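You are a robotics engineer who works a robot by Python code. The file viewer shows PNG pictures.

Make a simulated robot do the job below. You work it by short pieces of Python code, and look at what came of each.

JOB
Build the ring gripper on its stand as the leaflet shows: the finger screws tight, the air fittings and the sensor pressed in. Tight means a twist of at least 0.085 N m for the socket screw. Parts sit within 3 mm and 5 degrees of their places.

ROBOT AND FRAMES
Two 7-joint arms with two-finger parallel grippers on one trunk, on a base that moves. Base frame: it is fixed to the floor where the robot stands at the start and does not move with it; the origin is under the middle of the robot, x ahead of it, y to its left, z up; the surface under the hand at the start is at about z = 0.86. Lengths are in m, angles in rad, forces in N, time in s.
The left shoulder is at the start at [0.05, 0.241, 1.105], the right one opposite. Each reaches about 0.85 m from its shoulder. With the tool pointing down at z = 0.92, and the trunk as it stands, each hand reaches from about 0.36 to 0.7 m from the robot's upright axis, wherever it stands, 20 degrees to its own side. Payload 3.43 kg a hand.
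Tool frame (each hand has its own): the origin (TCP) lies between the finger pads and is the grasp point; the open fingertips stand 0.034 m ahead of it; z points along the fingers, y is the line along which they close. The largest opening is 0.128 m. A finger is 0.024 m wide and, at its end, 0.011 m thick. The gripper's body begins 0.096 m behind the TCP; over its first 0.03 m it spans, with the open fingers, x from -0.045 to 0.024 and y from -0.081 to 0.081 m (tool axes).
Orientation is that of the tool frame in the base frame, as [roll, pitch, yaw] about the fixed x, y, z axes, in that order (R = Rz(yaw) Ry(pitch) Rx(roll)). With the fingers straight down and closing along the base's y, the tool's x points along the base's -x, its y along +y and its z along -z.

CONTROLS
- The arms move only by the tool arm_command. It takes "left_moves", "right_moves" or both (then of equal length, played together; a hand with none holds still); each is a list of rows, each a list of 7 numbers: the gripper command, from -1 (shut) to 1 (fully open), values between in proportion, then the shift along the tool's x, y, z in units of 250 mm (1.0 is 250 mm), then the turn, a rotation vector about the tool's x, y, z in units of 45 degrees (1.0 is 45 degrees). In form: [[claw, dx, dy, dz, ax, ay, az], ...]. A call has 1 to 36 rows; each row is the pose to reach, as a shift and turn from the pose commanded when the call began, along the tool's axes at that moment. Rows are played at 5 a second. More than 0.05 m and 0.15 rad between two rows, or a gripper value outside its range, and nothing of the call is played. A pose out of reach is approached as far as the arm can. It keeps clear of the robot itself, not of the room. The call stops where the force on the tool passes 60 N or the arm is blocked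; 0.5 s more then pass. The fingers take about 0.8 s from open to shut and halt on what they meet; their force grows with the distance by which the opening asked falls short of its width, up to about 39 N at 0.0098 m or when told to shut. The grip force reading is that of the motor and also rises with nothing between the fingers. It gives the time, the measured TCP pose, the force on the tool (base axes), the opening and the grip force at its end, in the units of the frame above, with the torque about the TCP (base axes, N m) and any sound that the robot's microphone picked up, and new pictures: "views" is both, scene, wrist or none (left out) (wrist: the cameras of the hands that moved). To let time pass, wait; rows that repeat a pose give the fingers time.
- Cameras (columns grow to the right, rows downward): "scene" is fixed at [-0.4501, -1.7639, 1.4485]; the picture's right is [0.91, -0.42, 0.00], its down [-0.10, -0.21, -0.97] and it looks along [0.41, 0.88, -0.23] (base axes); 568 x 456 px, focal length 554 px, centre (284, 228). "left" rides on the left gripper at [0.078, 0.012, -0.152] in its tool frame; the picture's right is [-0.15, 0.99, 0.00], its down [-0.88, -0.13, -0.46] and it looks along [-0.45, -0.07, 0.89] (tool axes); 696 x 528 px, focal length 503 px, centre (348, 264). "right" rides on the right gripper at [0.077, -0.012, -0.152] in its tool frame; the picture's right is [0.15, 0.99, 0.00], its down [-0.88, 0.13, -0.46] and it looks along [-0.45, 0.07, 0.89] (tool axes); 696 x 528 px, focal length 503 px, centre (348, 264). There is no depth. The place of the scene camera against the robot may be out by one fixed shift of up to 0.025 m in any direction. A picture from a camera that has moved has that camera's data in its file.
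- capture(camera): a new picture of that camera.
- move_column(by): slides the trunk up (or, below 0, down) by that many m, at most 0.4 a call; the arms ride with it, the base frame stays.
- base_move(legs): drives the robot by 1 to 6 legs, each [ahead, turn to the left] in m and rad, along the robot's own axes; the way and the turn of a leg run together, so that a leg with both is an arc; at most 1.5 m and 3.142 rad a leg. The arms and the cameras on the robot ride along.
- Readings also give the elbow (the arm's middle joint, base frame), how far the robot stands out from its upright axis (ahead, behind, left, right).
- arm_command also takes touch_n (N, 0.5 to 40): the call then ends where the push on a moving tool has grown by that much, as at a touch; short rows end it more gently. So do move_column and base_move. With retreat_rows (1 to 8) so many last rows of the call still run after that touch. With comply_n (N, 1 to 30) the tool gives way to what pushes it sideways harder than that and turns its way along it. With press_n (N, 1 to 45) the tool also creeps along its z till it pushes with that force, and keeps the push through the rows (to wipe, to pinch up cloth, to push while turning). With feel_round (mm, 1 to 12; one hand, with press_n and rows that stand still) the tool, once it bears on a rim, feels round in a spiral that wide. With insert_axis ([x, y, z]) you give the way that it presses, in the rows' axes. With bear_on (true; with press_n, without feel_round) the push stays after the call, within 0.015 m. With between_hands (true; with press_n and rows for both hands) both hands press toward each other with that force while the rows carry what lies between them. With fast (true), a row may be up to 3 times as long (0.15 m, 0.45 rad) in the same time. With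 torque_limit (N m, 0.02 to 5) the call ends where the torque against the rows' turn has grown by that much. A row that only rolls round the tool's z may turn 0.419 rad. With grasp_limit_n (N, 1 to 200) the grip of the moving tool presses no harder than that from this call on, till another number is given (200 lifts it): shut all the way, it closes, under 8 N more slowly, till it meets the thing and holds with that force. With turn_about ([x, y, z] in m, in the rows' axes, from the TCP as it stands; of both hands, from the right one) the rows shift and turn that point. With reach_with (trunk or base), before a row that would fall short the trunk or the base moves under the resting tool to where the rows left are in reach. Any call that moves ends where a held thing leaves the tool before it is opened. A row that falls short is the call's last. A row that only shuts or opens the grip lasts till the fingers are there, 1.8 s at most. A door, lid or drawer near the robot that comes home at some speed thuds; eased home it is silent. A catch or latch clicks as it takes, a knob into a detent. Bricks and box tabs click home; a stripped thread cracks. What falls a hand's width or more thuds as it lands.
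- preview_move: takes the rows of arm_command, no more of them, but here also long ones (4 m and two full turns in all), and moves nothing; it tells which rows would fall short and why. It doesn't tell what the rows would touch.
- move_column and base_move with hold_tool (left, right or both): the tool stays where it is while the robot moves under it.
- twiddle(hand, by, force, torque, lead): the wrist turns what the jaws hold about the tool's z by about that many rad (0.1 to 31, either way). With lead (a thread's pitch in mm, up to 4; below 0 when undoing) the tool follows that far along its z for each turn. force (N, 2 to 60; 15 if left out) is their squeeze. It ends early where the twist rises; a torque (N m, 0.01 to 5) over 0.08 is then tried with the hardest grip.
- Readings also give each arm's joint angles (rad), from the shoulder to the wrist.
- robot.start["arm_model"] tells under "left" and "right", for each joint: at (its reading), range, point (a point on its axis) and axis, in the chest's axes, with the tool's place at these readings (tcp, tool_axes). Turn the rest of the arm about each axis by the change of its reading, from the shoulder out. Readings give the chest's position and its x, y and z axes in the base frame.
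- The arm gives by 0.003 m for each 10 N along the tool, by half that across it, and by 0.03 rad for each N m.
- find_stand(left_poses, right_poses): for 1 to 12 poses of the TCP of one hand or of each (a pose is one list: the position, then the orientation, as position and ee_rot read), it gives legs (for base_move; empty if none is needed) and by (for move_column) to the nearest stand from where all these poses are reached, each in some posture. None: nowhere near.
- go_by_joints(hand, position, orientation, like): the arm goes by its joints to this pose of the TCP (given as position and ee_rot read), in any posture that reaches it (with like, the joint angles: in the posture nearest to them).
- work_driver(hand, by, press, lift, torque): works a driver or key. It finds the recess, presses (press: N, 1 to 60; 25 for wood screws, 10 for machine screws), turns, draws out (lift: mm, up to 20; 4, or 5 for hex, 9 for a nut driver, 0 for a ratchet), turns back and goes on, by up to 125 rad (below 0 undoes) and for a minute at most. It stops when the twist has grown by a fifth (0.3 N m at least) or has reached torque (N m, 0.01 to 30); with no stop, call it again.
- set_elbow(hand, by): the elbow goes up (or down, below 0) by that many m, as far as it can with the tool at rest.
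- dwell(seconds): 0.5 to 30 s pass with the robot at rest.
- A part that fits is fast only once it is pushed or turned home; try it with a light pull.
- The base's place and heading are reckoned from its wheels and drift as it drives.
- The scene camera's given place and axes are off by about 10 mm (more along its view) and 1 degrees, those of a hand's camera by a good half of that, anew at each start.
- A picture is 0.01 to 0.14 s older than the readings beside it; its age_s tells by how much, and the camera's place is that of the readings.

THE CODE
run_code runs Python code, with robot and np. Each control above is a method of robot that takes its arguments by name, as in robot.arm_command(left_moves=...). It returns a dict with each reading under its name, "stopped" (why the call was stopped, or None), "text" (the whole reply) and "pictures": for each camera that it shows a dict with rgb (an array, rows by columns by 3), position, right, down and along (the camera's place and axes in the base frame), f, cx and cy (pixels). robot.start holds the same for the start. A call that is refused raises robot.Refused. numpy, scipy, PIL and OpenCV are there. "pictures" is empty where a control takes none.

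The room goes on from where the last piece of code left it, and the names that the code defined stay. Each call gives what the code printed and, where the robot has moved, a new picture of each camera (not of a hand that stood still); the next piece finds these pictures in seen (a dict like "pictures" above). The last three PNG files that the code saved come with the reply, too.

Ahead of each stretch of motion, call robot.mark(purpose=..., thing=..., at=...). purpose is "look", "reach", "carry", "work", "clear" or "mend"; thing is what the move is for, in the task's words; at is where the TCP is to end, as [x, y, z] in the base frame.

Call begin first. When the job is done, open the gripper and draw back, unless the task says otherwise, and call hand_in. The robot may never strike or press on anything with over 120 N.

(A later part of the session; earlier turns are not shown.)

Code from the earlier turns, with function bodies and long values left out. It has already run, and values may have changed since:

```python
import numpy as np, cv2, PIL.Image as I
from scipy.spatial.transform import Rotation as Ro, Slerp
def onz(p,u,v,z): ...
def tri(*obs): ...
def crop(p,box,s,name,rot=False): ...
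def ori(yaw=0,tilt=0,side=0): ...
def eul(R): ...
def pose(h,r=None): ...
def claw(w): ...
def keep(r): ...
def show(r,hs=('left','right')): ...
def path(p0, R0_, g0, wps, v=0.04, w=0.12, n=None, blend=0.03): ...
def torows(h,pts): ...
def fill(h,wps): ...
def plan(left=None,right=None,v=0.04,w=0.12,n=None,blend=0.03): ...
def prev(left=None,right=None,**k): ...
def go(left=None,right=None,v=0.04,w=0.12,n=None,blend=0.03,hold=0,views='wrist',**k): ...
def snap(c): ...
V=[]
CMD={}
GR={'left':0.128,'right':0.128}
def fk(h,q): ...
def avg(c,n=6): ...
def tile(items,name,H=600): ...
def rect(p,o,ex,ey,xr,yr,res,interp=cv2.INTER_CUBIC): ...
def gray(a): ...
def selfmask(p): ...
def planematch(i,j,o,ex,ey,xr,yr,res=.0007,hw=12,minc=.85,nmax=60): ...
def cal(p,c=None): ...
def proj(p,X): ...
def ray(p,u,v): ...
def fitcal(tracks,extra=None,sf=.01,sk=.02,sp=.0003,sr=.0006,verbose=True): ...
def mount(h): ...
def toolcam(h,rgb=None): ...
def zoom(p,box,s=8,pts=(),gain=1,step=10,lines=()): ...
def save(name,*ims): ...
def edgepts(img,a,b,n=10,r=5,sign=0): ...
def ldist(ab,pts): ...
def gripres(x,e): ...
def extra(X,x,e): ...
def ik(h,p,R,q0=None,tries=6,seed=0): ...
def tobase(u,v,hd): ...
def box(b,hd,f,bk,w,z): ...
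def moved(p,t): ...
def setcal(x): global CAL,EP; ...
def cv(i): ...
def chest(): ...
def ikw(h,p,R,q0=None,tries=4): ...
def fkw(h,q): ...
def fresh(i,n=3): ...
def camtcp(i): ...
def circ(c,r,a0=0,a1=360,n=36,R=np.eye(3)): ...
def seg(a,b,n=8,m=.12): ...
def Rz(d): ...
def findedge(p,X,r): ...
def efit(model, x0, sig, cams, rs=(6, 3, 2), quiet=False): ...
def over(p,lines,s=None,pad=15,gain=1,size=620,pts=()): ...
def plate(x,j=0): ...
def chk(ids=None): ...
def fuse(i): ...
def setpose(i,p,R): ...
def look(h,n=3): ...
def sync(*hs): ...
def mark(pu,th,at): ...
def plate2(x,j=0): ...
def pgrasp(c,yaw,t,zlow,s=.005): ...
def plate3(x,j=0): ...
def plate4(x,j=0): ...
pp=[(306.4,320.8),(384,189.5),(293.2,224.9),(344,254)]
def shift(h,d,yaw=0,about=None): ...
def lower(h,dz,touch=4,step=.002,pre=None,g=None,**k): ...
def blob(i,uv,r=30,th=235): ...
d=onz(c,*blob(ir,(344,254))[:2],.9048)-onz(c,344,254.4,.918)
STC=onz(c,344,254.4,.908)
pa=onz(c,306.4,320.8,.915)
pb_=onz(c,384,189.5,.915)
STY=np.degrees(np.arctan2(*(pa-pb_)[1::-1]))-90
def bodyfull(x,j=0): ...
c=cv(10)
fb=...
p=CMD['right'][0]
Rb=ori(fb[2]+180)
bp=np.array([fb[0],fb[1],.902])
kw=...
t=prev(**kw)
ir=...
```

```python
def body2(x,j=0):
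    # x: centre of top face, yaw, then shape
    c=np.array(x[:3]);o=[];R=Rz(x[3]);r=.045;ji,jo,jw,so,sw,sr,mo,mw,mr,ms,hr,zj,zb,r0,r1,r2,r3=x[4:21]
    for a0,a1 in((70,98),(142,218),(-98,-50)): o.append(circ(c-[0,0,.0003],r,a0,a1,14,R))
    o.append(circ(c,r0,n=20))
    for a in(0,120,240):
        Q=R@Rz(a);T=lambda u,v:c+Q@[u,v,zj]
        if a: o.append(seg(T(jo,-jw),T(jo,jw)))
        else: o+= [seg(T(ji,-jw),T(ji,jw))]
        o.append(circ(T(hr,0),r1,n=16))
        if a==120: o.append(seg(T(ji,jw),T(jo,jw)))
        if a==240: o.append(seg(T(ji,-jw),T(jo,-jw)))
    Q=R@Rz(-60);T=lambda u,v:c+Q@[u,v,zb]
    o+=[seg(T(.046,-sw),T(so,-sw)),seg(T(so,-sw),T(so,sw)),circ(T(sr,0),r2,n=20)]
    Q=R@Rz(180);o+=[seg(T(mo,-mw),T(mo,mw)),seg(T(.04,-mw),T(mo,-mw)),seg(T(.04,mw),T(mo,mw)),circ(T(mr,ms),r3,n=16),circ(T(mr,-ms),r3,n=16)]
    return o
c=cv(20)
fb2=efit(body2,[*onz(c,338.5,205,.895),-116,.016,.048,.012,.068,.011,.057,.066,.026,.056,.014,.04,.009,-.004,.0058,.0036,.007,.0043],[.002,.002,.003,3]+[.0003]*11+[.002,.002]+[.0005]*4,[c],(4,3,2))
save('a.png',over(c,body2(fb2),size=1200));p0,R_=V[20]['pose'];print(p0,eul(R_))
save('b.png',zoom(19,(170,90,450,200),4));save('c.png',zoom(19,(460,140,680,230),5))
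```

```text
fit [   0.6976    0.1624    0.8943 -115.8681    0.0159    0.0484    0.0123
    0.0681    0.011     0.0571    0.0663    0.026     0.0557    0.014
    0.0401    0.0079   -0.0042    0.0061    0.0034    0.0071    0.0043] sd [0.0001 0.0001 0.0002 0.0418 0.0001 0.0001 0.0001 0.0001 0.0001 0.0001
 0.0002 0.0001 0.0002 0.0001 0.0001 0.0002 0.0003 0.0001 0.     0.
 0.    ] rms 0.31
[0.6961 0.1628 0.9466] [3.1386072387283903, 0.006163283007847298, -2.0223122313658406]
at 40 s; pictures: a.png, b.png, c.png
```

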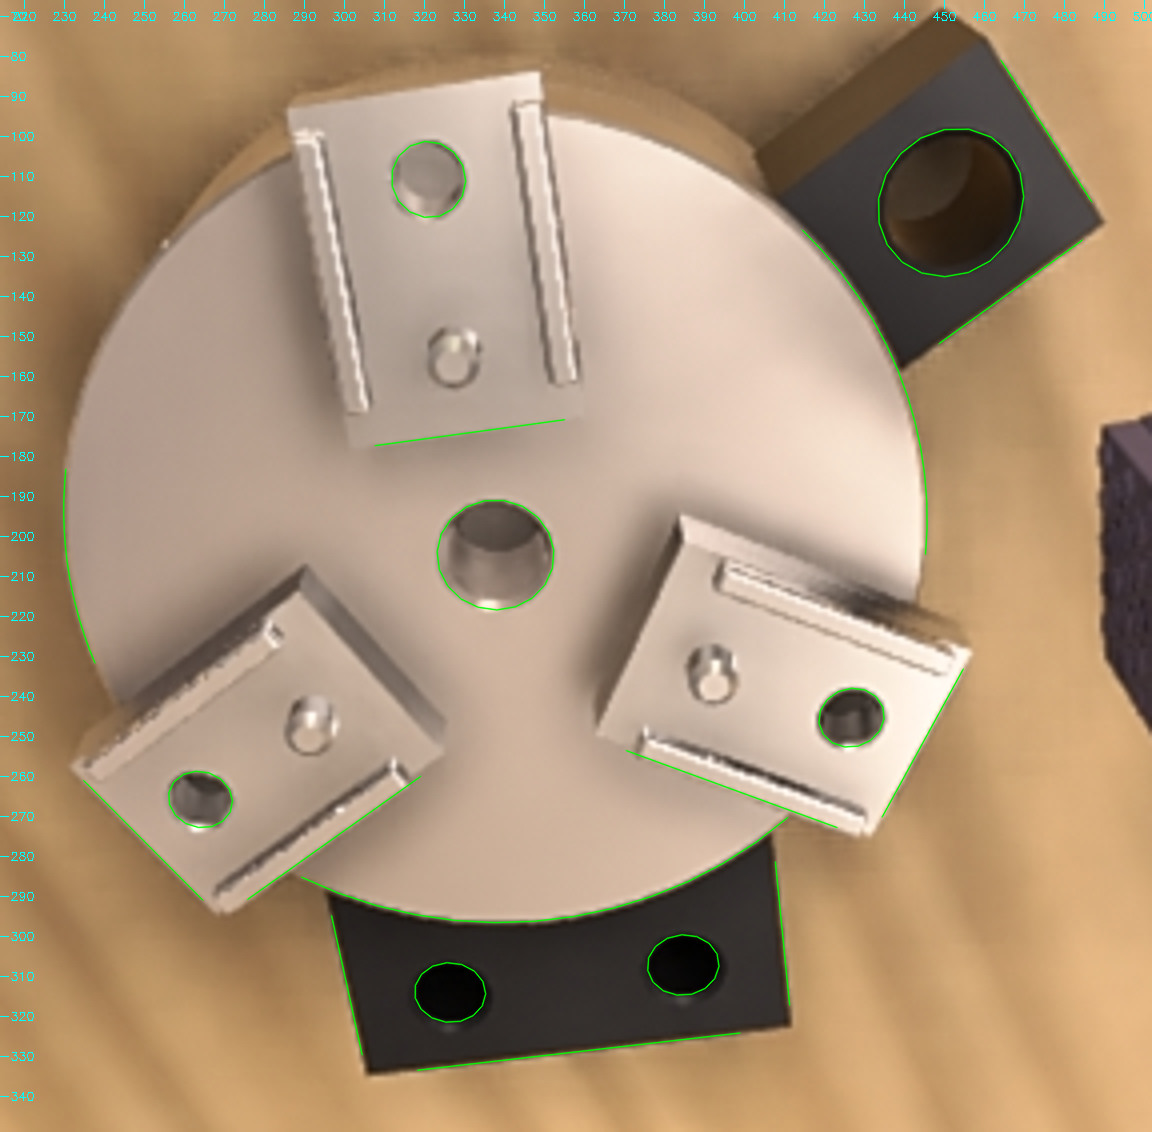

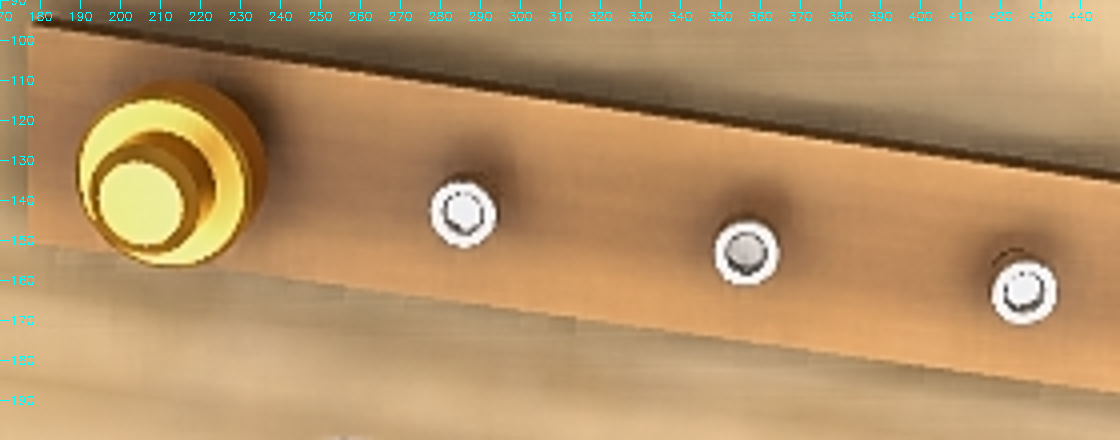

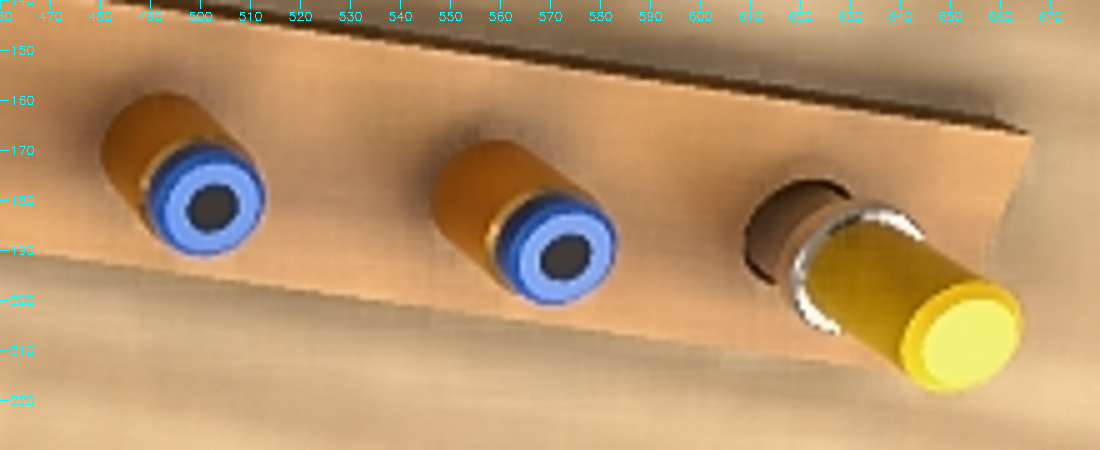

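```python
def aim(i,p,R=None,k=.6):
    pf,Rf=V[i]['pose'];pc,Rc=V[i]['cmd'];R=Rc if R is None else R
    e=Ro.from_matrix(Rf@Rc.T).as_rotvec()
    return np.asarray(p,float)-(pf-pc),Ro.from_rotvec(-k*e).as_matrix()@R
SH=fb2[4:].copy()
def body3(x,j=0): return body2(np.r_[x[:4],SH],j)
tp=np.r_[fb2[:2],.9015]+Rz(fb2[3])@[.0004,0,0]
mark('reach','gripper body',tp)
p,R=aim(20,tp,ori(fb2[3]+180))
r=go(left=[(p+[0,0,.035],R,.112),(p,R,.108)],v=.02);il=look('left');c=cv(il)
f=efit(body3,fb2[:4],[.002,.002,.001,2],[c],(4,3,2));p0,R_=V[il]['pose'];print('in tool',R_.T@(f[:3]-p0),f[3]-np.degrees(eul(R_)[2]))
```

```text
left err mm [-1.8  0.3  0.5] rad [ 0.007   0.0015 -0.0004]
t 40.9 stopped: None
left [0.6961, 0.1614, 0.9024] [3.139, 0.002, -2.023] F [0.6, 0.0, -0.4] T [0.0, 0.0, 0.03] w 0.1077 g 0.0 q [1.916, 0.723, -2.065, 1.244, -1.243, 1.421, -1.445]
  > left joints allow a turn about the tool's z of: [1.571, -4.538]
  > stops so far: 1
view 21 left cam/read/fk - cmd mm [-2.2 -0.6  0.1] [-1.8  0.3  0.5] [-0.8  0.2 -0.1] mrad [7.6 3.1 0.1]
fit [   0.6972    0.1627    0.8949 -115.8623] sd [0.     0.     0.0001 0.0288] rms 0.4
in tool [-0.0018 -0.0002  0.0072] 0.018166202156649547
at 41 s; pictures: scene, left
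```

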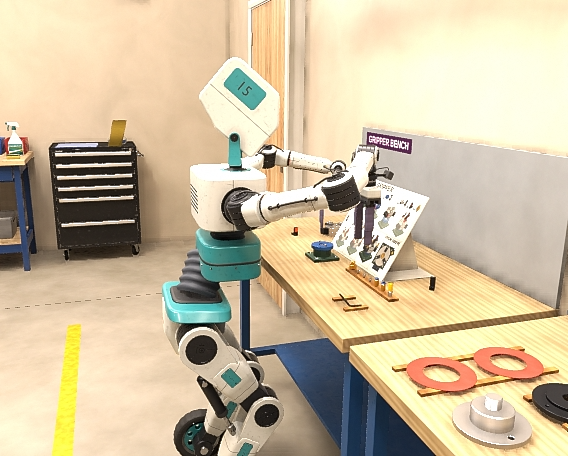

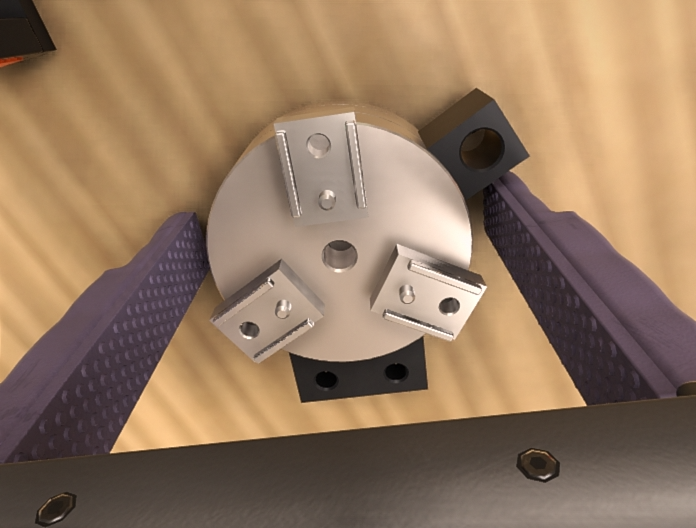

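```python
def intool(i,f):
    p0,R_=V[i]['pose'];t=R_.T@(f[:3]-p0);a=(f[3]-np.degrees(eul(R_)[2])+180)%360-180;print('in tool mm',np.round(t*1000,2),'yaw',round(a,2));return t,a
p,R=CMD['left']
r=go(left=[(p+R@[-.0013,0,0],R,.1),(None,None,0.)],n=2,grasp_limit_n=200);il=look('left');c=cv(il)
f=efit(body3,f,[.002,.002,.001,2],[c],(4,3,2));bt,ba=intool(il,f);save('a.png',over(c,body3(f),size=900))
```

```text
left err mm [-1.8  0.1 -0.3] rad [ 0.0048  0.0014 -0.0004]
t 42.0 stopped: None
left [0.6967, 0.1624, 0.9016] [3.14, 0.0, -2.023] F [-0.7, -0.9, 0.2] T [0.09, 0.17, 0.03] w 0.0896 g 39.0 q [1.915, 0.726, -2.063, 1.239, -1.241, 1.421, -1.454]
  > left joints allow a turn about the tool's z of: [1.571, -4.538]
  > stops so far: 1
view 22 left cam/read/fk - cmd mm [-1.   0.7 -0.6] [-1.8  0.1 -0.3] [-0.6  0.4  0.5] mrad [ 4.7  2.8 -1.4]
fit [   0.6976    0.1634    0.8947 -115.9667] sd [0.     0.     0.0001 0.028 ] rms 0.39
in tool mm [-0.69  0.06  7.05] yaw 0.0
at 42 s; pictures: scene, left, a.png
```

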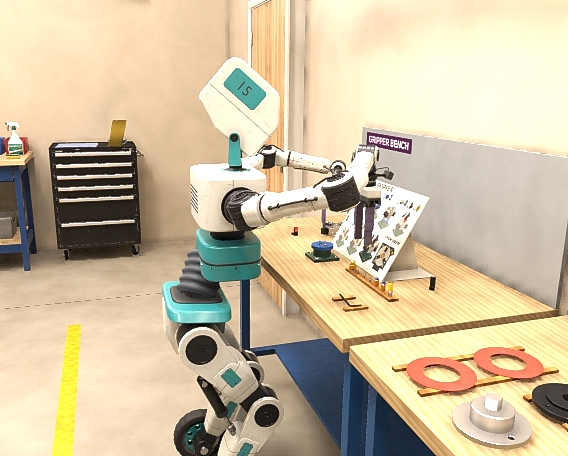

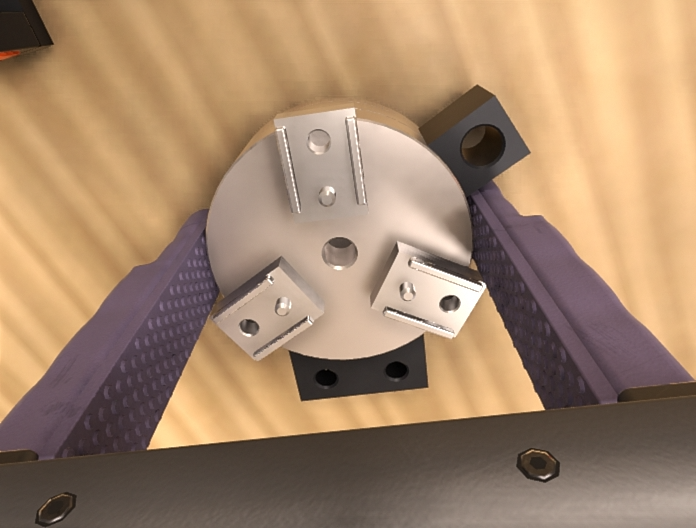

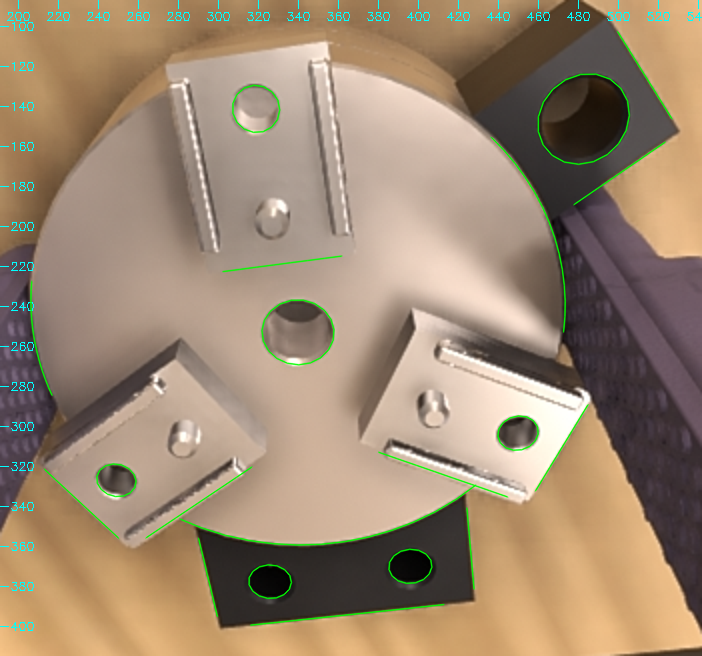

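```python
p,R=CMD['left'];R2=ori(180-7.2);p2=np.r_[STC[:2],.985]-R2@np.r_[bt[:2],0]
kw=dict(left=[(p+[0,0,.065],R),([.56,.12,1.005],ori(115)),([.487,-.03,1.005],ori(160)),(p2,R2)],v=.035)
t=prev(**kw)
if 'every row' in t['text']:
    mark('carry','gripper body',p2-[0,0,.036]);r=go(**kw);il=look('left');c=cv(il)
    p0,R_=V[il]['pose'];f=efit(body3,[*(p0+R_@bt),-7.2],[.002,.002,.001,2],[c],(4,3,2));intool(il,f)
```

```text
20 rows: every row is in reach
left err mm [ 1.5 -0.5 -0.2] rad [0.0057 0.0003 0.0017]
t 46.5 stopped: None
left [0.4847, -0.1135, 0.9848] [-3.136, 0.001, -0.124] F [0.3, -0.3, -7.3] T [0.02, -0.04, 0.01] w 0.0896 g 38.9 q [2.339, 0.208, -2.07, 1.759, -0.843, 1.225, 1.241]
  > left joints allow a turn about the tool's z of: [4.538, -2.269]
  > stops so far: 1
view 23 left cam/read/fk - cmd mm [ 2.9  1.  -0.1] [ 1.5 -0.5 -0.2] [ 2.1 -1.   0.1] mrad [ 4.4 -0.6  1.3]
fit [ 0.4848 -0.1129  0.9779 -6.9976] sd [0.     0.     0.0001 0.0303] rms 0.44
in tool mm [-0.65 -0.13  6.99] yaw 0.13
at 46 s; pictures: scene, left
```

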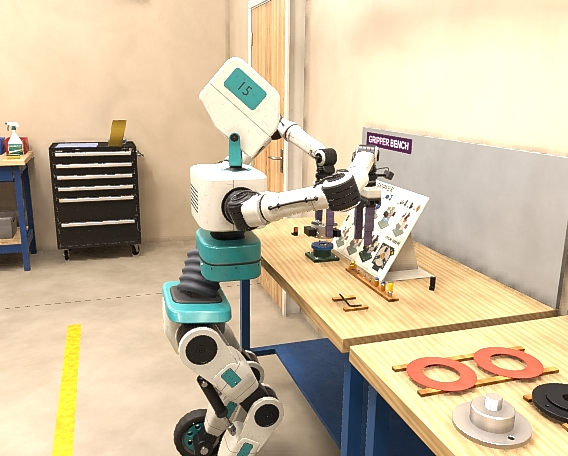

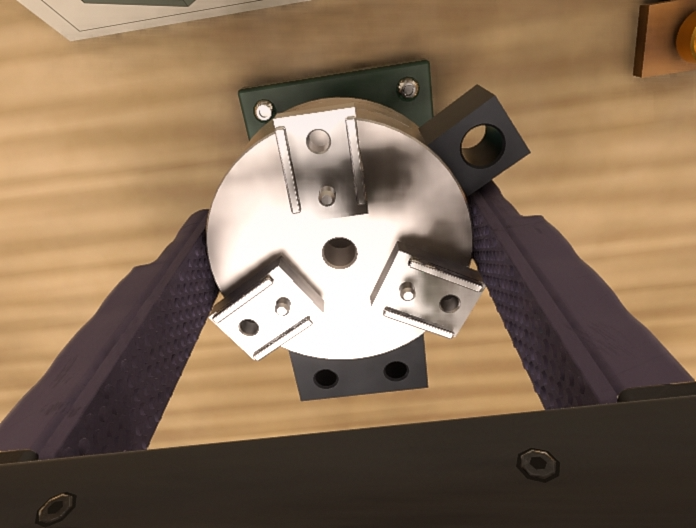

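```python
def standsq(x,j=0,parts=None):
    c=np.array([x[0],x[1],.8695]);R=Rz(x[2]);h=x[3];T=lambda u,v:c+R@[u*h,v*h,0]
    return [seg(T(*a),T(*b),n=8,m=0) for a,b in parts]
pa18=[((1,-.92),(1,-.3)),((.92,-1),(.3,-1)),((-.92,-1),(-.65,-1)),((-1,.92),(-1,.6)),((-.92,1),(-.5,1)),((.92,1),(.6,1))]
pa23=[((1,-.92),(1,0)),((1,0),(1,.92)),((.92,-1),(.45,-1)),((.92,1),(.5,1))]
s18=efit(lambda x,j:standsq(x,j,pa18),[.4822,-.1132,-6.7,.0475],[.002,.002,1,.001],[cv(18)],(4,2,1.5))
s23=efit(lambda x,j:standsq(x,j,pa23),[.4822,-.1132,-6.7,.0475],[.002,.002,1,.001],[cv(23)],(4,2,1.5))
save('a.png',over(cv(23),standsq(s23,0,pa23),size=1200,gain=1.8))
save('b.png',zoom(18,(295,125,330,160),8,gain=1.5),zoom(18,(225,260,260,295),8,gain=1.5),zoom(18,(350,338,385,373),8,gain=1.5),zoom(18,(425,205,460,240),8,gain=1.5))
c=cv(23);a,b=onz(c,264,111,.8722),onz(c,408.5,88.5,.8722);m=(a+b)/2;d=np.linalg.norm(a-b);ang=np.degrees(np.arctan2(*(a-b)[1::-1]))-90;print(d,ang,m-Rz(ang)@[d/2,0,0])
```

```text
fit [ 0.4825 -0.1127 -6.5618  0.048 ] sd [0.0001 0.     0.063  0.    ] rms 0.13
fit [ 0.4816 -0.113  -6.5547  0.0479] sd [0.0001 0.0001 0.1236 0.0001] rms 0.08
0.07256385832820364 -6.575365139846582 [ 0.4817 -0.1131  0.8722]
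at 46 s; pictures: a.png, b.png
```

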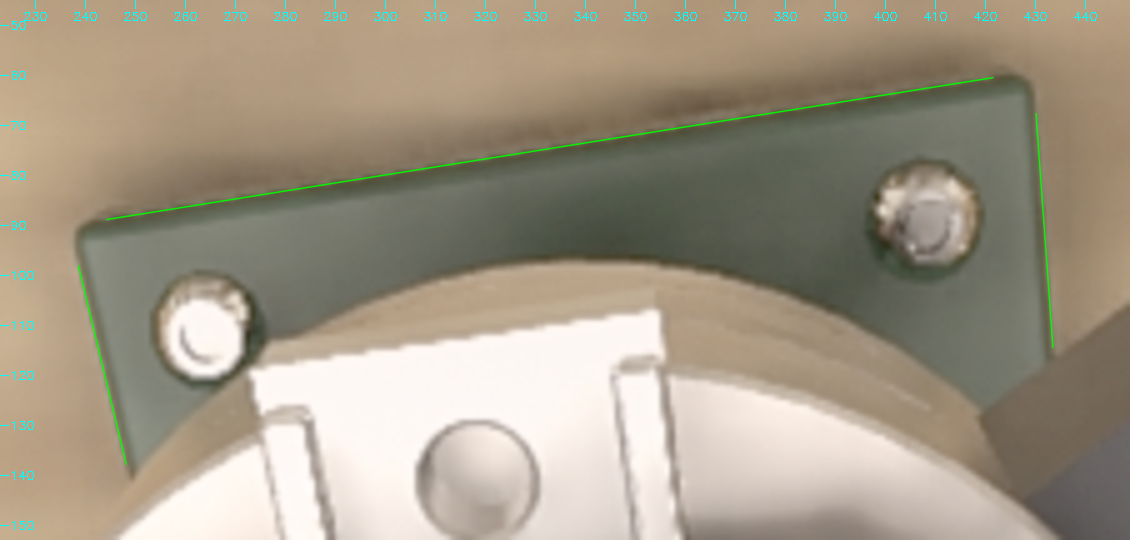

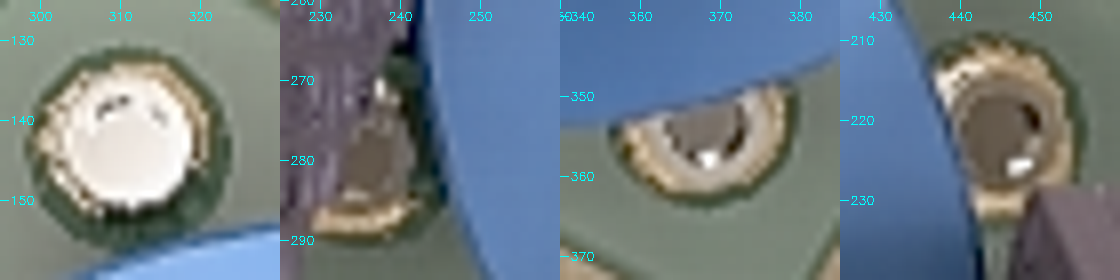

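```python
def bodyoff(il):
    c=cv(il);p0,R_=V[il]['pose'];f=efit(body3,[*(p0+R_@bt),-7.2],[.002,.002,.001,2],[c],(4,3,2));intool(il,f)
    s=efit(lambda x,j:standsq(x,j,pa23),[.482,-.1131,-6.56,.048],[.002,.002,1,.0003],[c],(4,2,1.5))
    d=np.r_[s[:2]+[0,-.0002]-f[:2],0];a=s[2]-.7-f[3];print('d mm',d*1000,'yaw',a);return d,a,f
d,a,f=bodyoff(23)
p,R=shift('left',d+[0,0,-.024],a);R=Ro.from_rotvec([-.003,0,0]).as_matrix()@R
r=go(left=[(p,R)],v=.015);il=look('left');d,a,f=bodyoff(il)
```

```text
fit [ 0.4848 -0.1129  0.9779 -6.9976] sd [0.     0.     0.0001 0.0303] rms 0.44
in tool mm [-0.65 -0.13  6.99] yaw 0.13
fit [ 0.4815 -0.113  -6.5723  0.0479] sd [0.0001 0.0001 0.1233 0.0001] rms 0.09
d mm [-3.2104 -0.2918  0.    ] yaw -0.2747551655979912
left err mm [ 0.6  0.  -0.7] rad [ 0.0084 -0.0017  0.0045]
t 47.7 stopped: None
left [0.4806, -0.1132, 0.9603] [-3.136, -0.001, -0.126] F [0.8, 0.0, -7.3] T [-0.02, -0.03, 0.02] w 0.0896 g 38.9 q [2.311, 0.197, -2.094, 1.803, -0.881, 1.161, 1.276]
  > left joints allow a turn about the tool's z of: [4.538, -2.269]
  > stops so far: 1
view 24 left cam/read/fk - cmd mm [ 1.1  1.9 -1.5] [ 0.6  0.  -0.7] [ 0.3 -1.2 -0.6] mrad [ 6.5 -2.2  4.2]
fit [ 0.4801 -0.1128  0.9531 -7.1391] sd [0.     0.     0.0001 0.0305] rms 0.44
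in tool mm [-0.6  -0.1   6.99] yaw 0.1
fit [ 0.4821 -0.1131 -6.5991  0.0479] sd [0.0001 0.0001 0.115  0.0001] rms 0.13
d mm [ 1.993  -0.5382  0.    ] yaw -0.15998751463143623
at 48 s; pictures: scene, left
```

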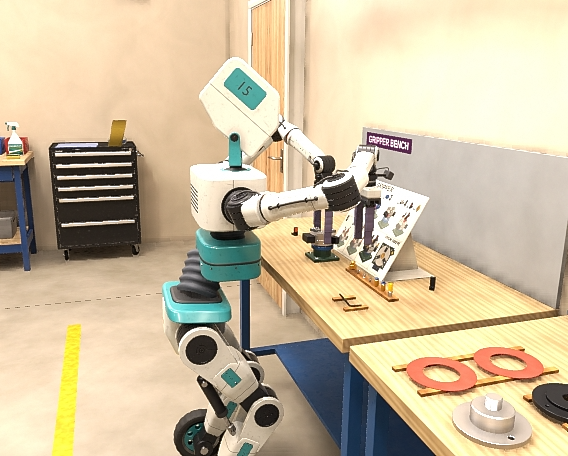

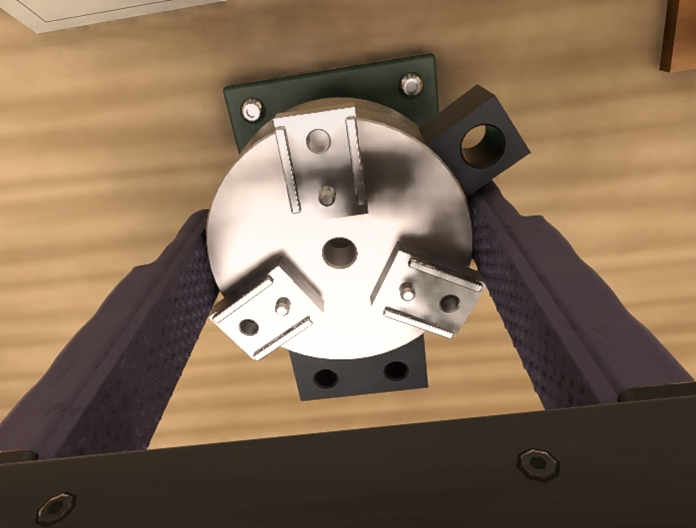

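```python
r=lower('left',.015,8,step=.0015,pre=shift('left',[.0012,-.0005,-.001]));il=look('left');d,a,f=bodyoff(il)
```

```text
went mm [ 0.1  0.3 -6. ]
t 49.8 stopped: stopped in row 8 (left hand): the force on the tool changed by as much as was asked; the commanded pose now lies on the row's line, as far along as the tool got
left [0.4813, -0.1134, 0.954] [3.139, 0.001, -0.126] F [0.5, 0.0, -5.8] T [-0.06, 0.0, -0.02] w 0.0896 g 39.1 q [2.299, 0.201, -2.103, 1.81, -0.894, 1.145, 1.276]
  > left joints allow a turn about the tool's z of: [4.538, -2.269]
  > stops so far: 1
  > stopped in row 8 (left hand): the force on the tool changed by as much as was asked; the commanded pose now lies on the row's line, as far along as the tool got
view 25 left cam/read/fk - cmd mm [1.4 1.5 0. ] [-0.1 -0.1  0.2] [ 0.1  0.1 -0.2] mrad [-0.2 -0.8 -0.5]
fit [ 0.4813 -0.1127  0.9469 -7.2942] sd [0.     0.     0.0001 0.0299] rms 0.44
in tool mm [-0.58 -0.02  6.95] yaw 0.01
fit [ 0.4819 -0.1131 -6.6049  0.0479] sd [0.0001 0.0001 0.1093 0.0001] rms 0.11
d mm [ 0.624  -0.5927  0.    ] yaw -0.0106831485251071
at 50 s; pictures: scene, left
```

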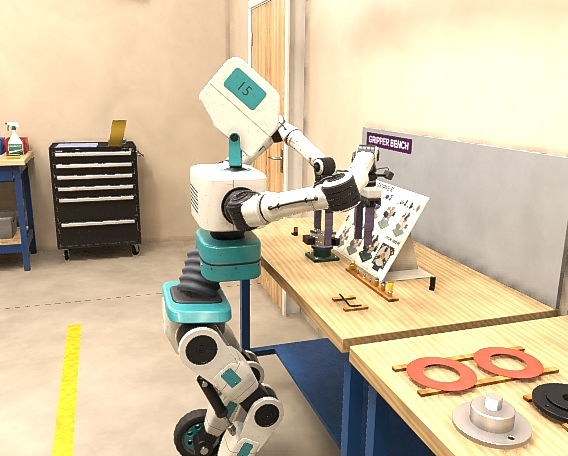

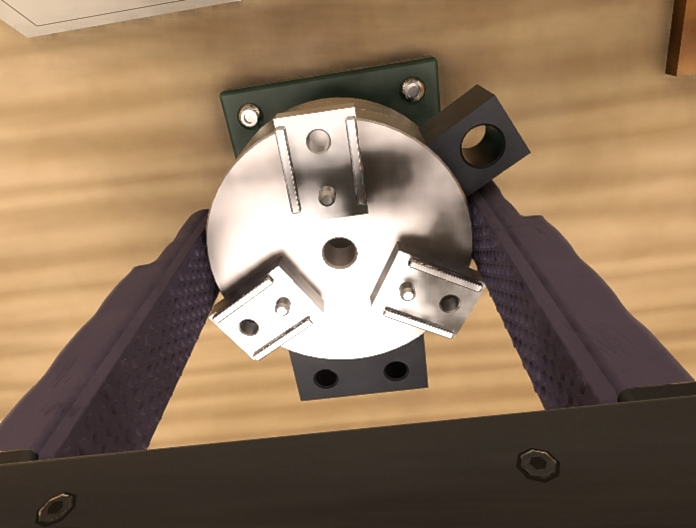

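```python
mark('work','gripper body',CMD['left'][0]-[0,0,.005])
r=lower('left',.010,16,step=.0012,pre=shift('left',[.0006,-.0006,0]));il=look('left');d,a,f=bodyoff(il)
```

```text
went mm [-1.   0.3  0.5]
t 51.9 stopped: stopped in row 8 (left hand): the force on the tool changed by as much as was asked; the commanded pose now lies on the row's line, as far along as the tool got
left [0.481, -0.1136, 0.9543] [3.136, 0.0, -0.124] F [-0.4, -0.2, -4.9] T [-0.03, 0.01, 0.0] w 0.0896 g 38.9 q [2.297, 0.201, -2.1, 1.806, -0.894, 1.145, 1.278]
  > left joints allow a turn about the tool's z of: [4.538, -2.269]
  > stops so far: 1
  > stopped in row 8 (left hand): the force on the tool changed by as much as was asked; the commanded pose now lies on the row's line, as far along as the tool got
view 26 left cam/read/fk - cmd mm [0.8 2.3 1. ] [-0.5  0.5  0. ] [ 0.5 -0.5 -0. ] mrad [ 1.  -1.  -1.3]
fit [ 0.4813 -0.1133  0.9476 -7.2528] sd [0.     0.     0.0001 0.0294] rms 0.44
in tool mm [-0.58  0.02  6.98] yaw -0.04
fit [ 0.4815 -0.1131 -6.5486  0.0481] sd [0.0001 0.0001 0.1103 0.0001] rms 0.13
d mm [0.2372 0.0088 0.    ] yaw 0.004162526424142499
at 52 s; pictures: scene
```

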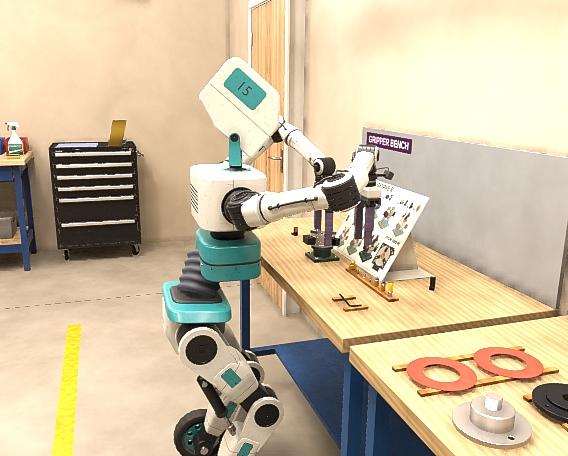

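```python
p,R=CMD['left']
pts=[(p,Rz(a)@R,0.) for a in (0,0,.5,1,1.5,2,2,1.2,.4,-.4,-1.2,-1.2,-.4,.4,.4,.4)]
r=keep(robot.arm_command(left_moves=torows('left',pts),press_n=7));show(r,['left']);sync('left');il=look('left');d,a,f=bodyoff(il)
```

```text
t 55.3 stopped: None
left [0.4811, -0.1135, 0.9543] [3.135, 0.002, -0.123] F [-0.3, -1.1, -0.2] T [-0.02, -0.16, -0.01] w 0.0896 g 39.2 q [2.293, 0.202, -2.1, 1.805, -0.895, 1.148, 1.279]
  > left joints allow a turn about the tool's z of: [4.538, -2.269]
  > stops so far: 1
view 27 left cam/read/fk - cmd mm [ 0.7  2.5 -0.7] [-0.4  0.2  0.4] [ 0.4 -0.2 -0.4] mrad [ 0.3 -0.9 -0.6]
fit [ 0.4811 -0.1128  0.9467 -7.1186] sd [0.     0.     0.0001 0.0291] rms 0.43
in tool mm [-0.63  0.02  6.98] yaw -0.04
fit [ 0.4816 -0.1127 -6.6045  0.0479] sd [0.0001 0.0001 0.1112 0.0001] rms 0.11
d mm [ 0.49   -0.1405  0.    ] yaw -0.18591665400424873
at 55 s; pictures: scene
```

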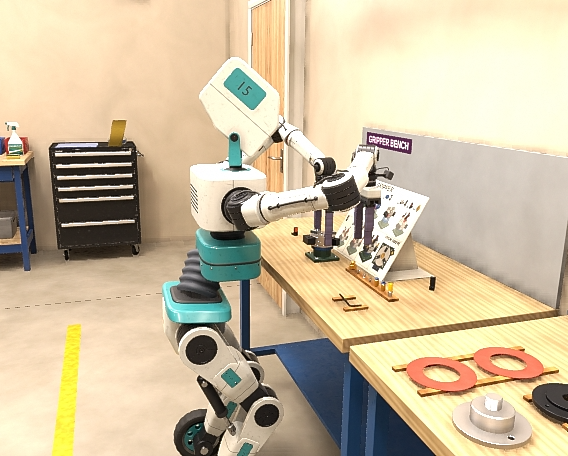

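```python
sa=np.mean([robot.capture(camera='scene')['pictures']['scene']['rgb'] for _ in range(5)],0)
save('a.png',zoom(sa,(298,222,346,268),18))
tile([(V[7],(315,170,415,265)),(V[7],(165,160,275,280))],'b.png',750)
```

```text
at 55 s; pictures: a.png, b.png
```

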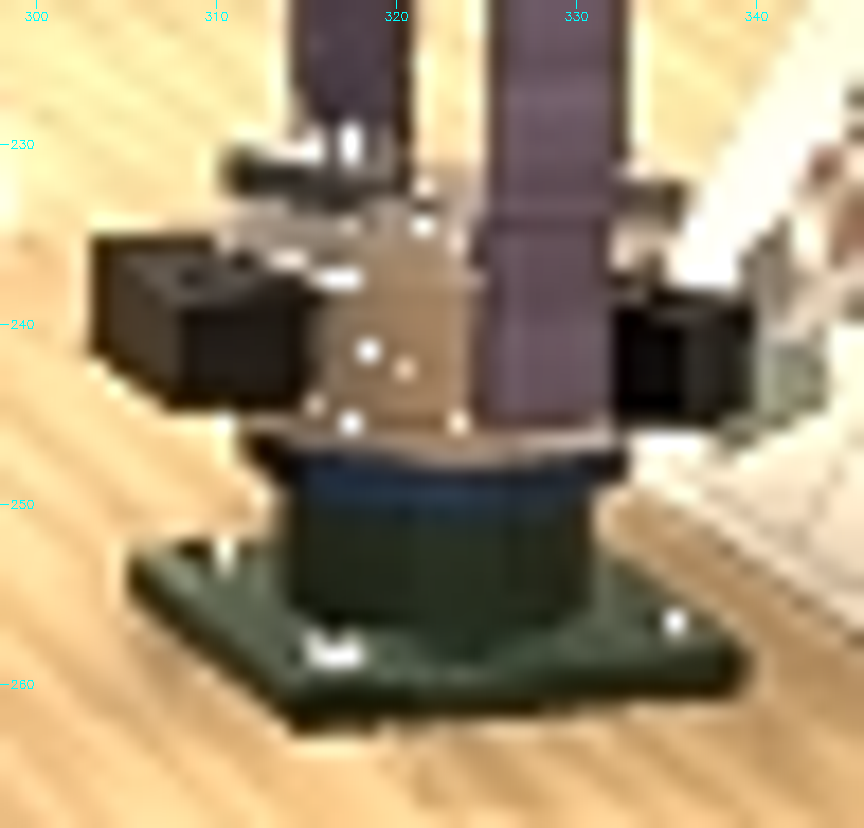

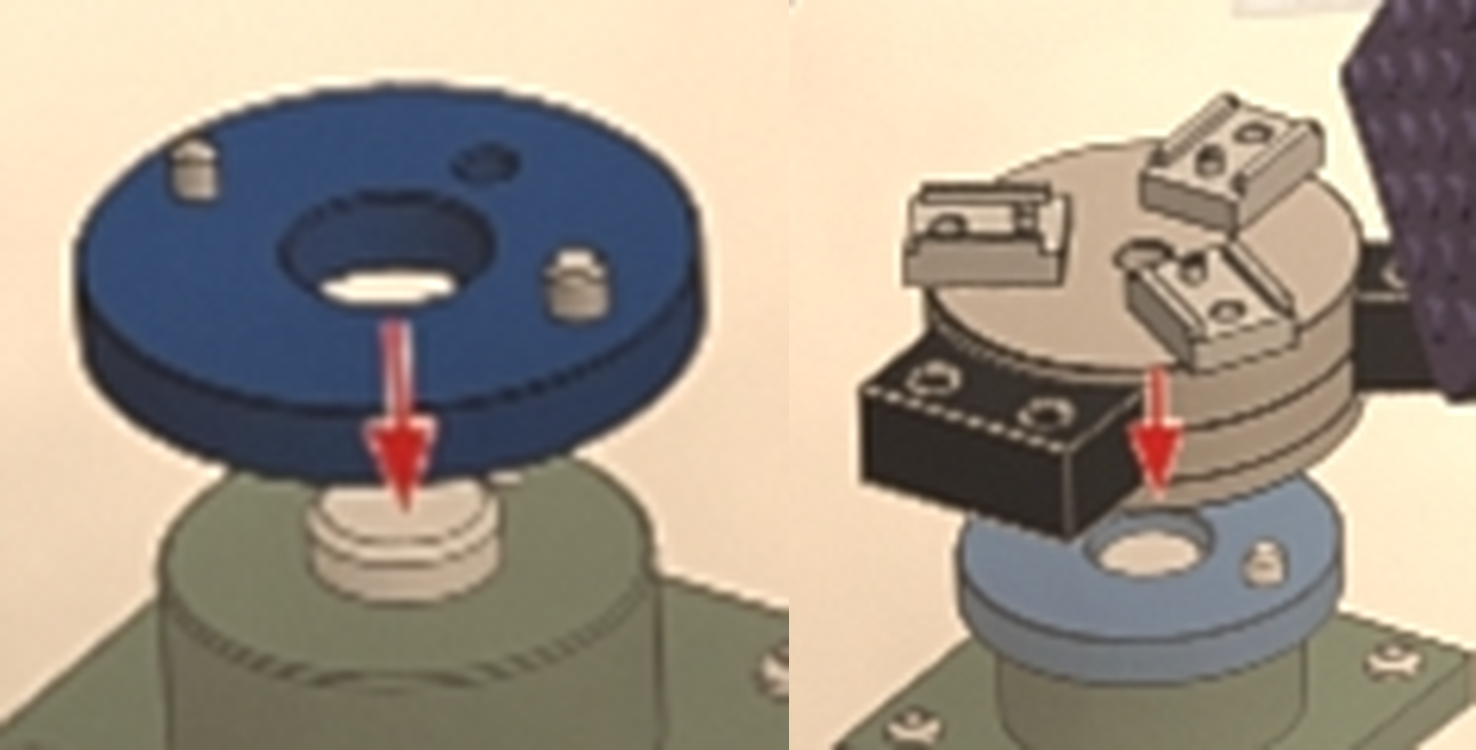

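```python
save('a.png',zoom(0,(335,318,375,358),12),zoom(2,(432,0,482,45),12),zoom(1,(150,285,200,330),8))
save('b.png',zoom(10,(515,90,580,155),8,gain=1.8),zoom(3,(578,0,640,55),8,gain=1.8))
save('c.png',zoom(10,(105,0,175,40),6,gain=1.8),zoom(3,(365,185,415,235),8,gain=1.8),zoom(20,(0,0,115,70),4,gain=1.8))
```

```text
at 55 s; pictures: a.png, b.png, c.png
```

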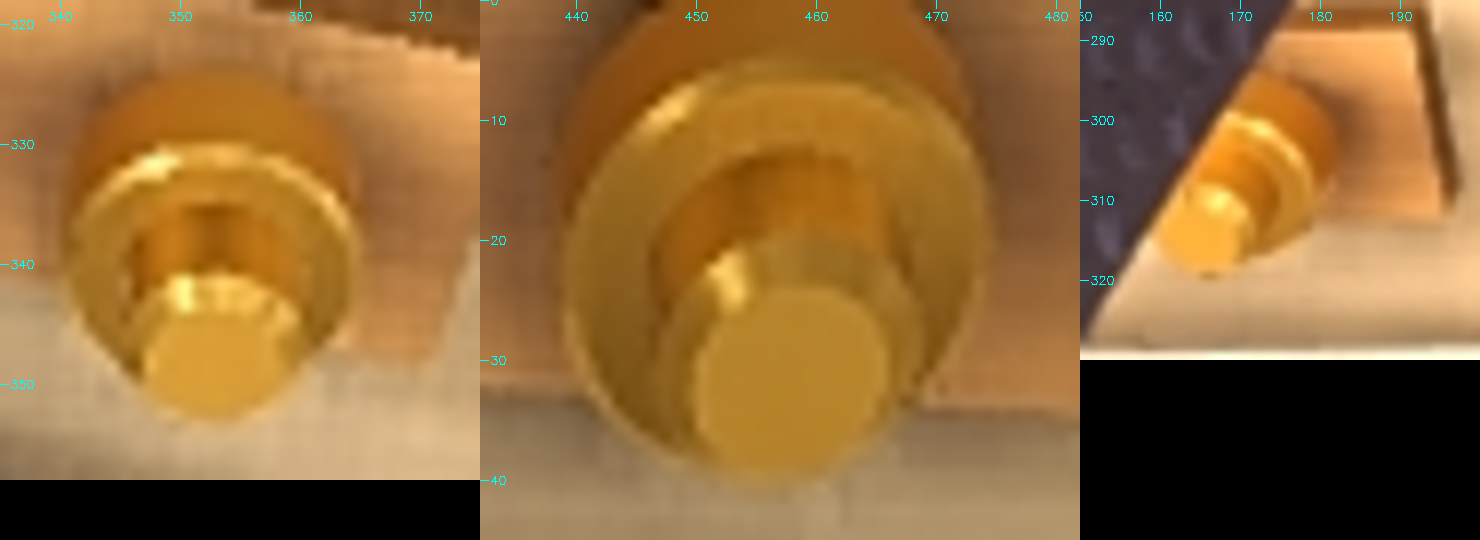

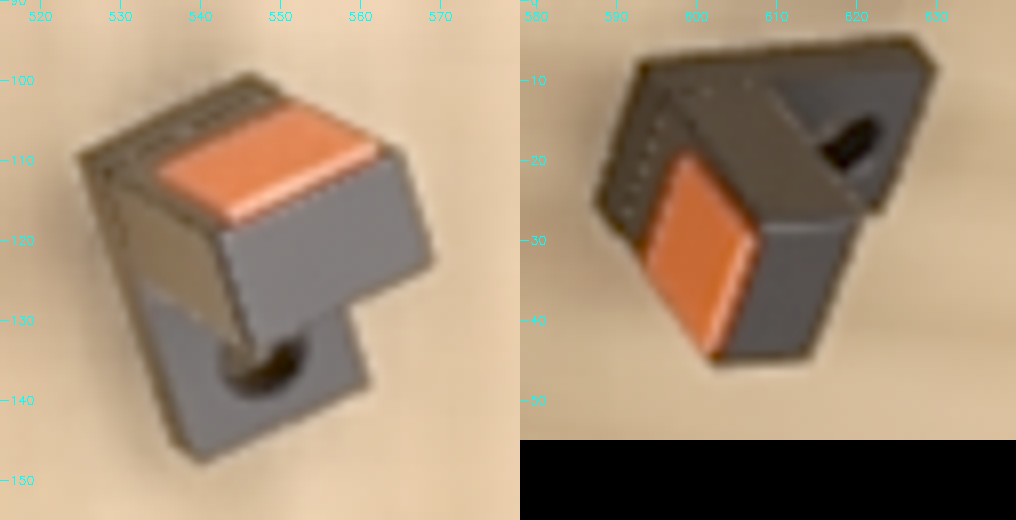

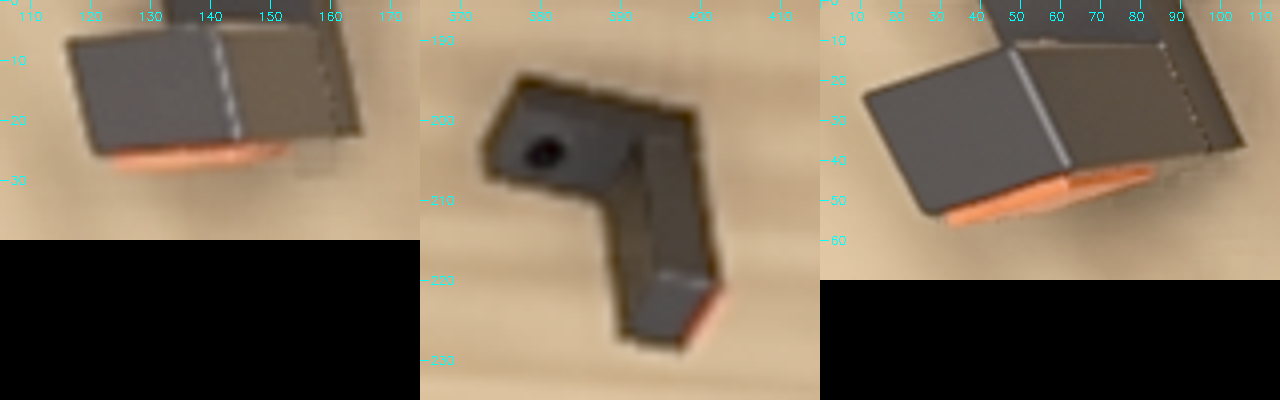

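```python
def T3(*o):
    X,e=tri(*[(cv(i),u,v) for i,u,v in o]);print(X,np.round(np.array(e)*1000,1));return X
def az(d): return np.degrees(np.arctan2(d[1],d[0]))
print('brass top');BT=T3((0,352.9,348.3),(2,458,32),(19,205,140.5));print('collar top');bc=T3((0,352.8,341),(2,457,22.5),(19,210.5,135.5));print('collar base');T3((0,352.7,334),(19,214.5,131))
c=cv(19);print('d collar',np.linalg.norm(onz(c,188.7,135,bc[2])-onz(c,234,135,bc[2])),'knob',np.linalg.norm(onz(c,192,139,BT[2]-.002)-onz(c,219.5,139,BT[2]-.002)))
print('screws');SC=[T3((0,312.3,327),(2,398,15),(19,285.8,143.3)),T3((0,271,317.5),(2,339.5,12.5),(19,356.7,153)),T3((0,228.5,308),(2,281.5,10),(19,425.8,162.8))]
print('head d',np.linalg.norm(onz(c,348.5,153,SC[1][2])-onz(c,365,153,SC[1][2])),'socket',np.linalg.norm(onz(c,351.2,153,SC[1][2])-onz(c,362,153,SC[1][2])))
print('fit');FT=[T3((0,180,307),(2,219.5,19),(19,502.3,181.2)),T3((2,161,17),(19,573,191.3))];SE=T3((2,97,21),(19,653.5,208.6))
print('strip');T3((19,177.5,96),(0,372,348.5),(1,193.5,312),(23,641,3))
print('A top');A=[T3((10,542.5,119),(3,608,28.5)),T3((10,565,108.3),(3,602,45.8)),T3((10,569.3,123),(3,614.5,45)),T3((10,546.5,134),(3,620.5,28))];print('foot');Af=[T3((10,540,148),(3,630,9)),T3((10,561.3,138),(3,623.3,26.5)),T3((10,524.7,109.5),(3,593,7.5))]
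print(np.linalg.norm(A[0]-A[1]),np.linalg.norm(A[2]-A[1]),np.linalg.norm((Af[0]-Af[2])[:2]),az(Af[0]-Af[2]))
print('C top');Cc=[T3((10,116,6.5),(20,11,24),(3,390,227.5)),T3((10,140.5,5),(20,48,12),(3,394.5,219)),T3((10,145,23.5),(20,62.5,42),(3,402,220.5)),T3((10,120.5,26),(20,26.5,54),(3,397.7,229))];print(az(Cc[0]+Cc[1]-Cc[2]-Cc[3]),az(Cc[0]+Cc[3]-Cc[2]-Cc[1])-90)
print('B');Bb=[T3((8,166,276.5),(6,389.5,151)),T3((8,184,262),(6,380,162)),T3((8,194,274),(6,370,157.5)),T3((8,176.5,288.3),(6,379.6,145.8))];print(az(onz(cv(8),222,290.7,.86)-onz(cv(8),196.5,260.7,.86)))
```

```text
brass top
[ 0.5021 -0.2906  0.8977] [0.6 0.5 0.2]
collar top
[ 0.502  -0.2905  0.8852] [0.4 0.3 0.1]
collar base
[ 0.5019 -0.2903  0.873 ] [0.5 0.5]
d collar 0.025730866942769257 knob 0.015104209552639847
screws
[ 0.497  -0.3321  0.8775] [0.6 0.7 0.1]
[ 0.4922 -0.3739  0.8771] [0.6 0.7 0.1]
[ 0.4873 -0.4158  0.877 ] [0.6 0.7 0.3]
head d 0.00979201899126156 socket 0.006409321466800417
fit
[ 0.4824 -0.4577  0.8937] [0.8 1.  0.2]
[ 0.4779 -0.4984  0.896 ] [0.2 0.2]
[ 0.4725 -0.5403  0.9068] [0.6 0.6]
strip
[ 0.5207 -0.2684  0.8672] [0.4 0.9 3.5 3. ]
A top
[0.5339 0.2089 0.8782] [2. 2.]
[0.5303 0.1937 0.9114] [1.3 1.3]
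[0.5297 0.2034 0.9116] [1.3 1.3]
[0.5337 0.2198 0.878 ] [1.8 1.8]
foot
[0.5324 0.2392 0.8482] [2.1 2.1]
[0.5284 0.2205 0.8854] [1.3 1.3]
[0.5343 0.2094 0.8406] [2.3 2.3]
0.03667735702582213 0.009729905526867762 0.02983803850246661 93.6993886051228
C top
[0.7542 0.0415 0.8962] [0.4 0.3 0.3]
[0.741  0.046  0.8952] [0.2 0.2 0. ]
[0.7445 0.0552 0.8946] [0.3 0.3 0.2]
[0.758  0.051  0.8955] [0.2 0.2 0.2]
-111.39927472180779 -107.90239586967132
B
[ 0.6449 -0.5079  0.8945] [0.2 0.2]
[ 0.6556 -0.5186  0.8943] [0.2 0.2]
[ 0.6483 -0.526   0.8949] [0.2 0.2]
[ 0.6378 -0.5153  0.8943] [0.1 0.1]
-134.56610097043418
at 55 s; pictures: none, as the robot has not moved
```

```python
c=cv(10);A=[onz(c,*q,.895) for q in((542.5,119),(565,108.3),(569.3,123),(546.5,134))]
FA=(np.mean(A,0),az(onz(c,540,148,.867)-onz(c,528,111.5,.867)));FC=(np.mean(Cc,0),-109);FB=(np.mean(Bb,0),-135);print(FA,FB,FC)
BC=np.array([.4817,-.113,.9468]);BYAW=-7.1
def fpose(F,z): return np.r_[(F[0]+Rz(F[1])@[.003,0,0])[:2],z],ori(F[1]+180)
p=CMD['left'][0];pC,RC=fpose(FC,.955)
kw=dict(left=[(p+[0,0,.075],None,.108),([.52,.05,1.05],ori(140),.08),([.66,.11,1.03],ori(85),.05),(pC+[0,.01,.04],RC,.04),(pC,RC,.036)],
 right=[([.488,-.362,1.015],None,.055),([.50,-.31,.985],None,.04),([BT[0],BT[1],.965],None,.034),([BT[0],BT[1],.945],None,.032)])
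pl=plan(**kw);n=len(pl['left']);pr=plan(right=kw['right'],n=n-6)['right'];pl['right']=[(*CMD['right'],GR['right'])]*6+pr
def play(pl,check=True,**k):
    a={h+'_moves':torows(h,pl[h]) for h in pl}
    if check:
        t=robot.preview_move(**a)['text']
        if 'every row' not in t: raise RuntimeError(t)
    r=keep(robot.arm_command(**a,**k))
    for h in pl:
        GR[h]=pl[h][-1][2];e=pose(h)[0]-pl[h][-1][0]
        if r['stopped'] or 'press_n' in k or 'comply_n' in k or np.linalg.norm(e)>.005: sync(h);print(h,'resynced',e*1000)
        else: CMD[h]=pl[h][-1][:2]
    show(r,list(pl));return r
# clearance of the hand from the leaflet
LO=np.array([.5283,-.4163,.866]);LX=Rz(-6.55)@[0,1,0];LY=Rz(-6.55)@[.5,0,.866];LN=np.cross(LX,LY)
def handpts(p,R,w):
    o=[[sx*.012,sy*(w/2+t),z] for sx in(-1,1) for sy in(-1,1) for t,z in((.011,.034),(.018,0),(.022,-.05))]
    o+=[[a,b,z] for a in(-.045,.024) for b in np.linspace(-.085,.085,7) for z in(-.096,-.13)]+[[a,b,z] for a in(.07,.105) for b in(-.04,0,.04) for z in(-.135,-.19)]+[[.045*np.cos(t),.045*np.sin(t),z] for t in np.arange(8)*np.pi/4 for z in(-.18,-.24)]
    return p+np.array(o)@R.T
def leafclear(pts):
    m=9
    for p,R,w in pts:
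        Q=handpts(p,R,w)-LO;a=Q@LX;b=Q@LY;d=np.sqrt((Q@LN)**2+(a-np.clip(a,0,.42))**2+(b-np.clip(b,0,.3))**2);m=min(m,d.min())
    return round(m,3)
print('leaflet corners in view 3',proj(cv(3),LO+.42*LX),proj(cv(3),LO+.42*LX+.3*LY),'(356,72),(351,415)')
print(leafclear(pl['left']),leafclear(pl['right']),leafclear([(fpose(FC,.91)[0],RC,.036)]),leafclear([(np.r_[BT[:2],.922],ori(-187),.03)]))
print(robot.preview_move(**{h+'_moves':torows(h,pl[h]) for h in pl})['text'])
```

```text
(array([0.5317, 0.2061, 0.895 ]), np.float64(93.78175087468026)) (array([ 0.6466, -0.5169,  0.8945]), -135) (array([0.7494, 0.0484, 0.8954]), -109)
leaflet corners in view 3 [356.3111  72.2514] [351.8592 414.53  ] (356,72),(351,415)
0.003 0.047 0.001 0.035
every row is in reach
at 55 s; pictures: scene
```

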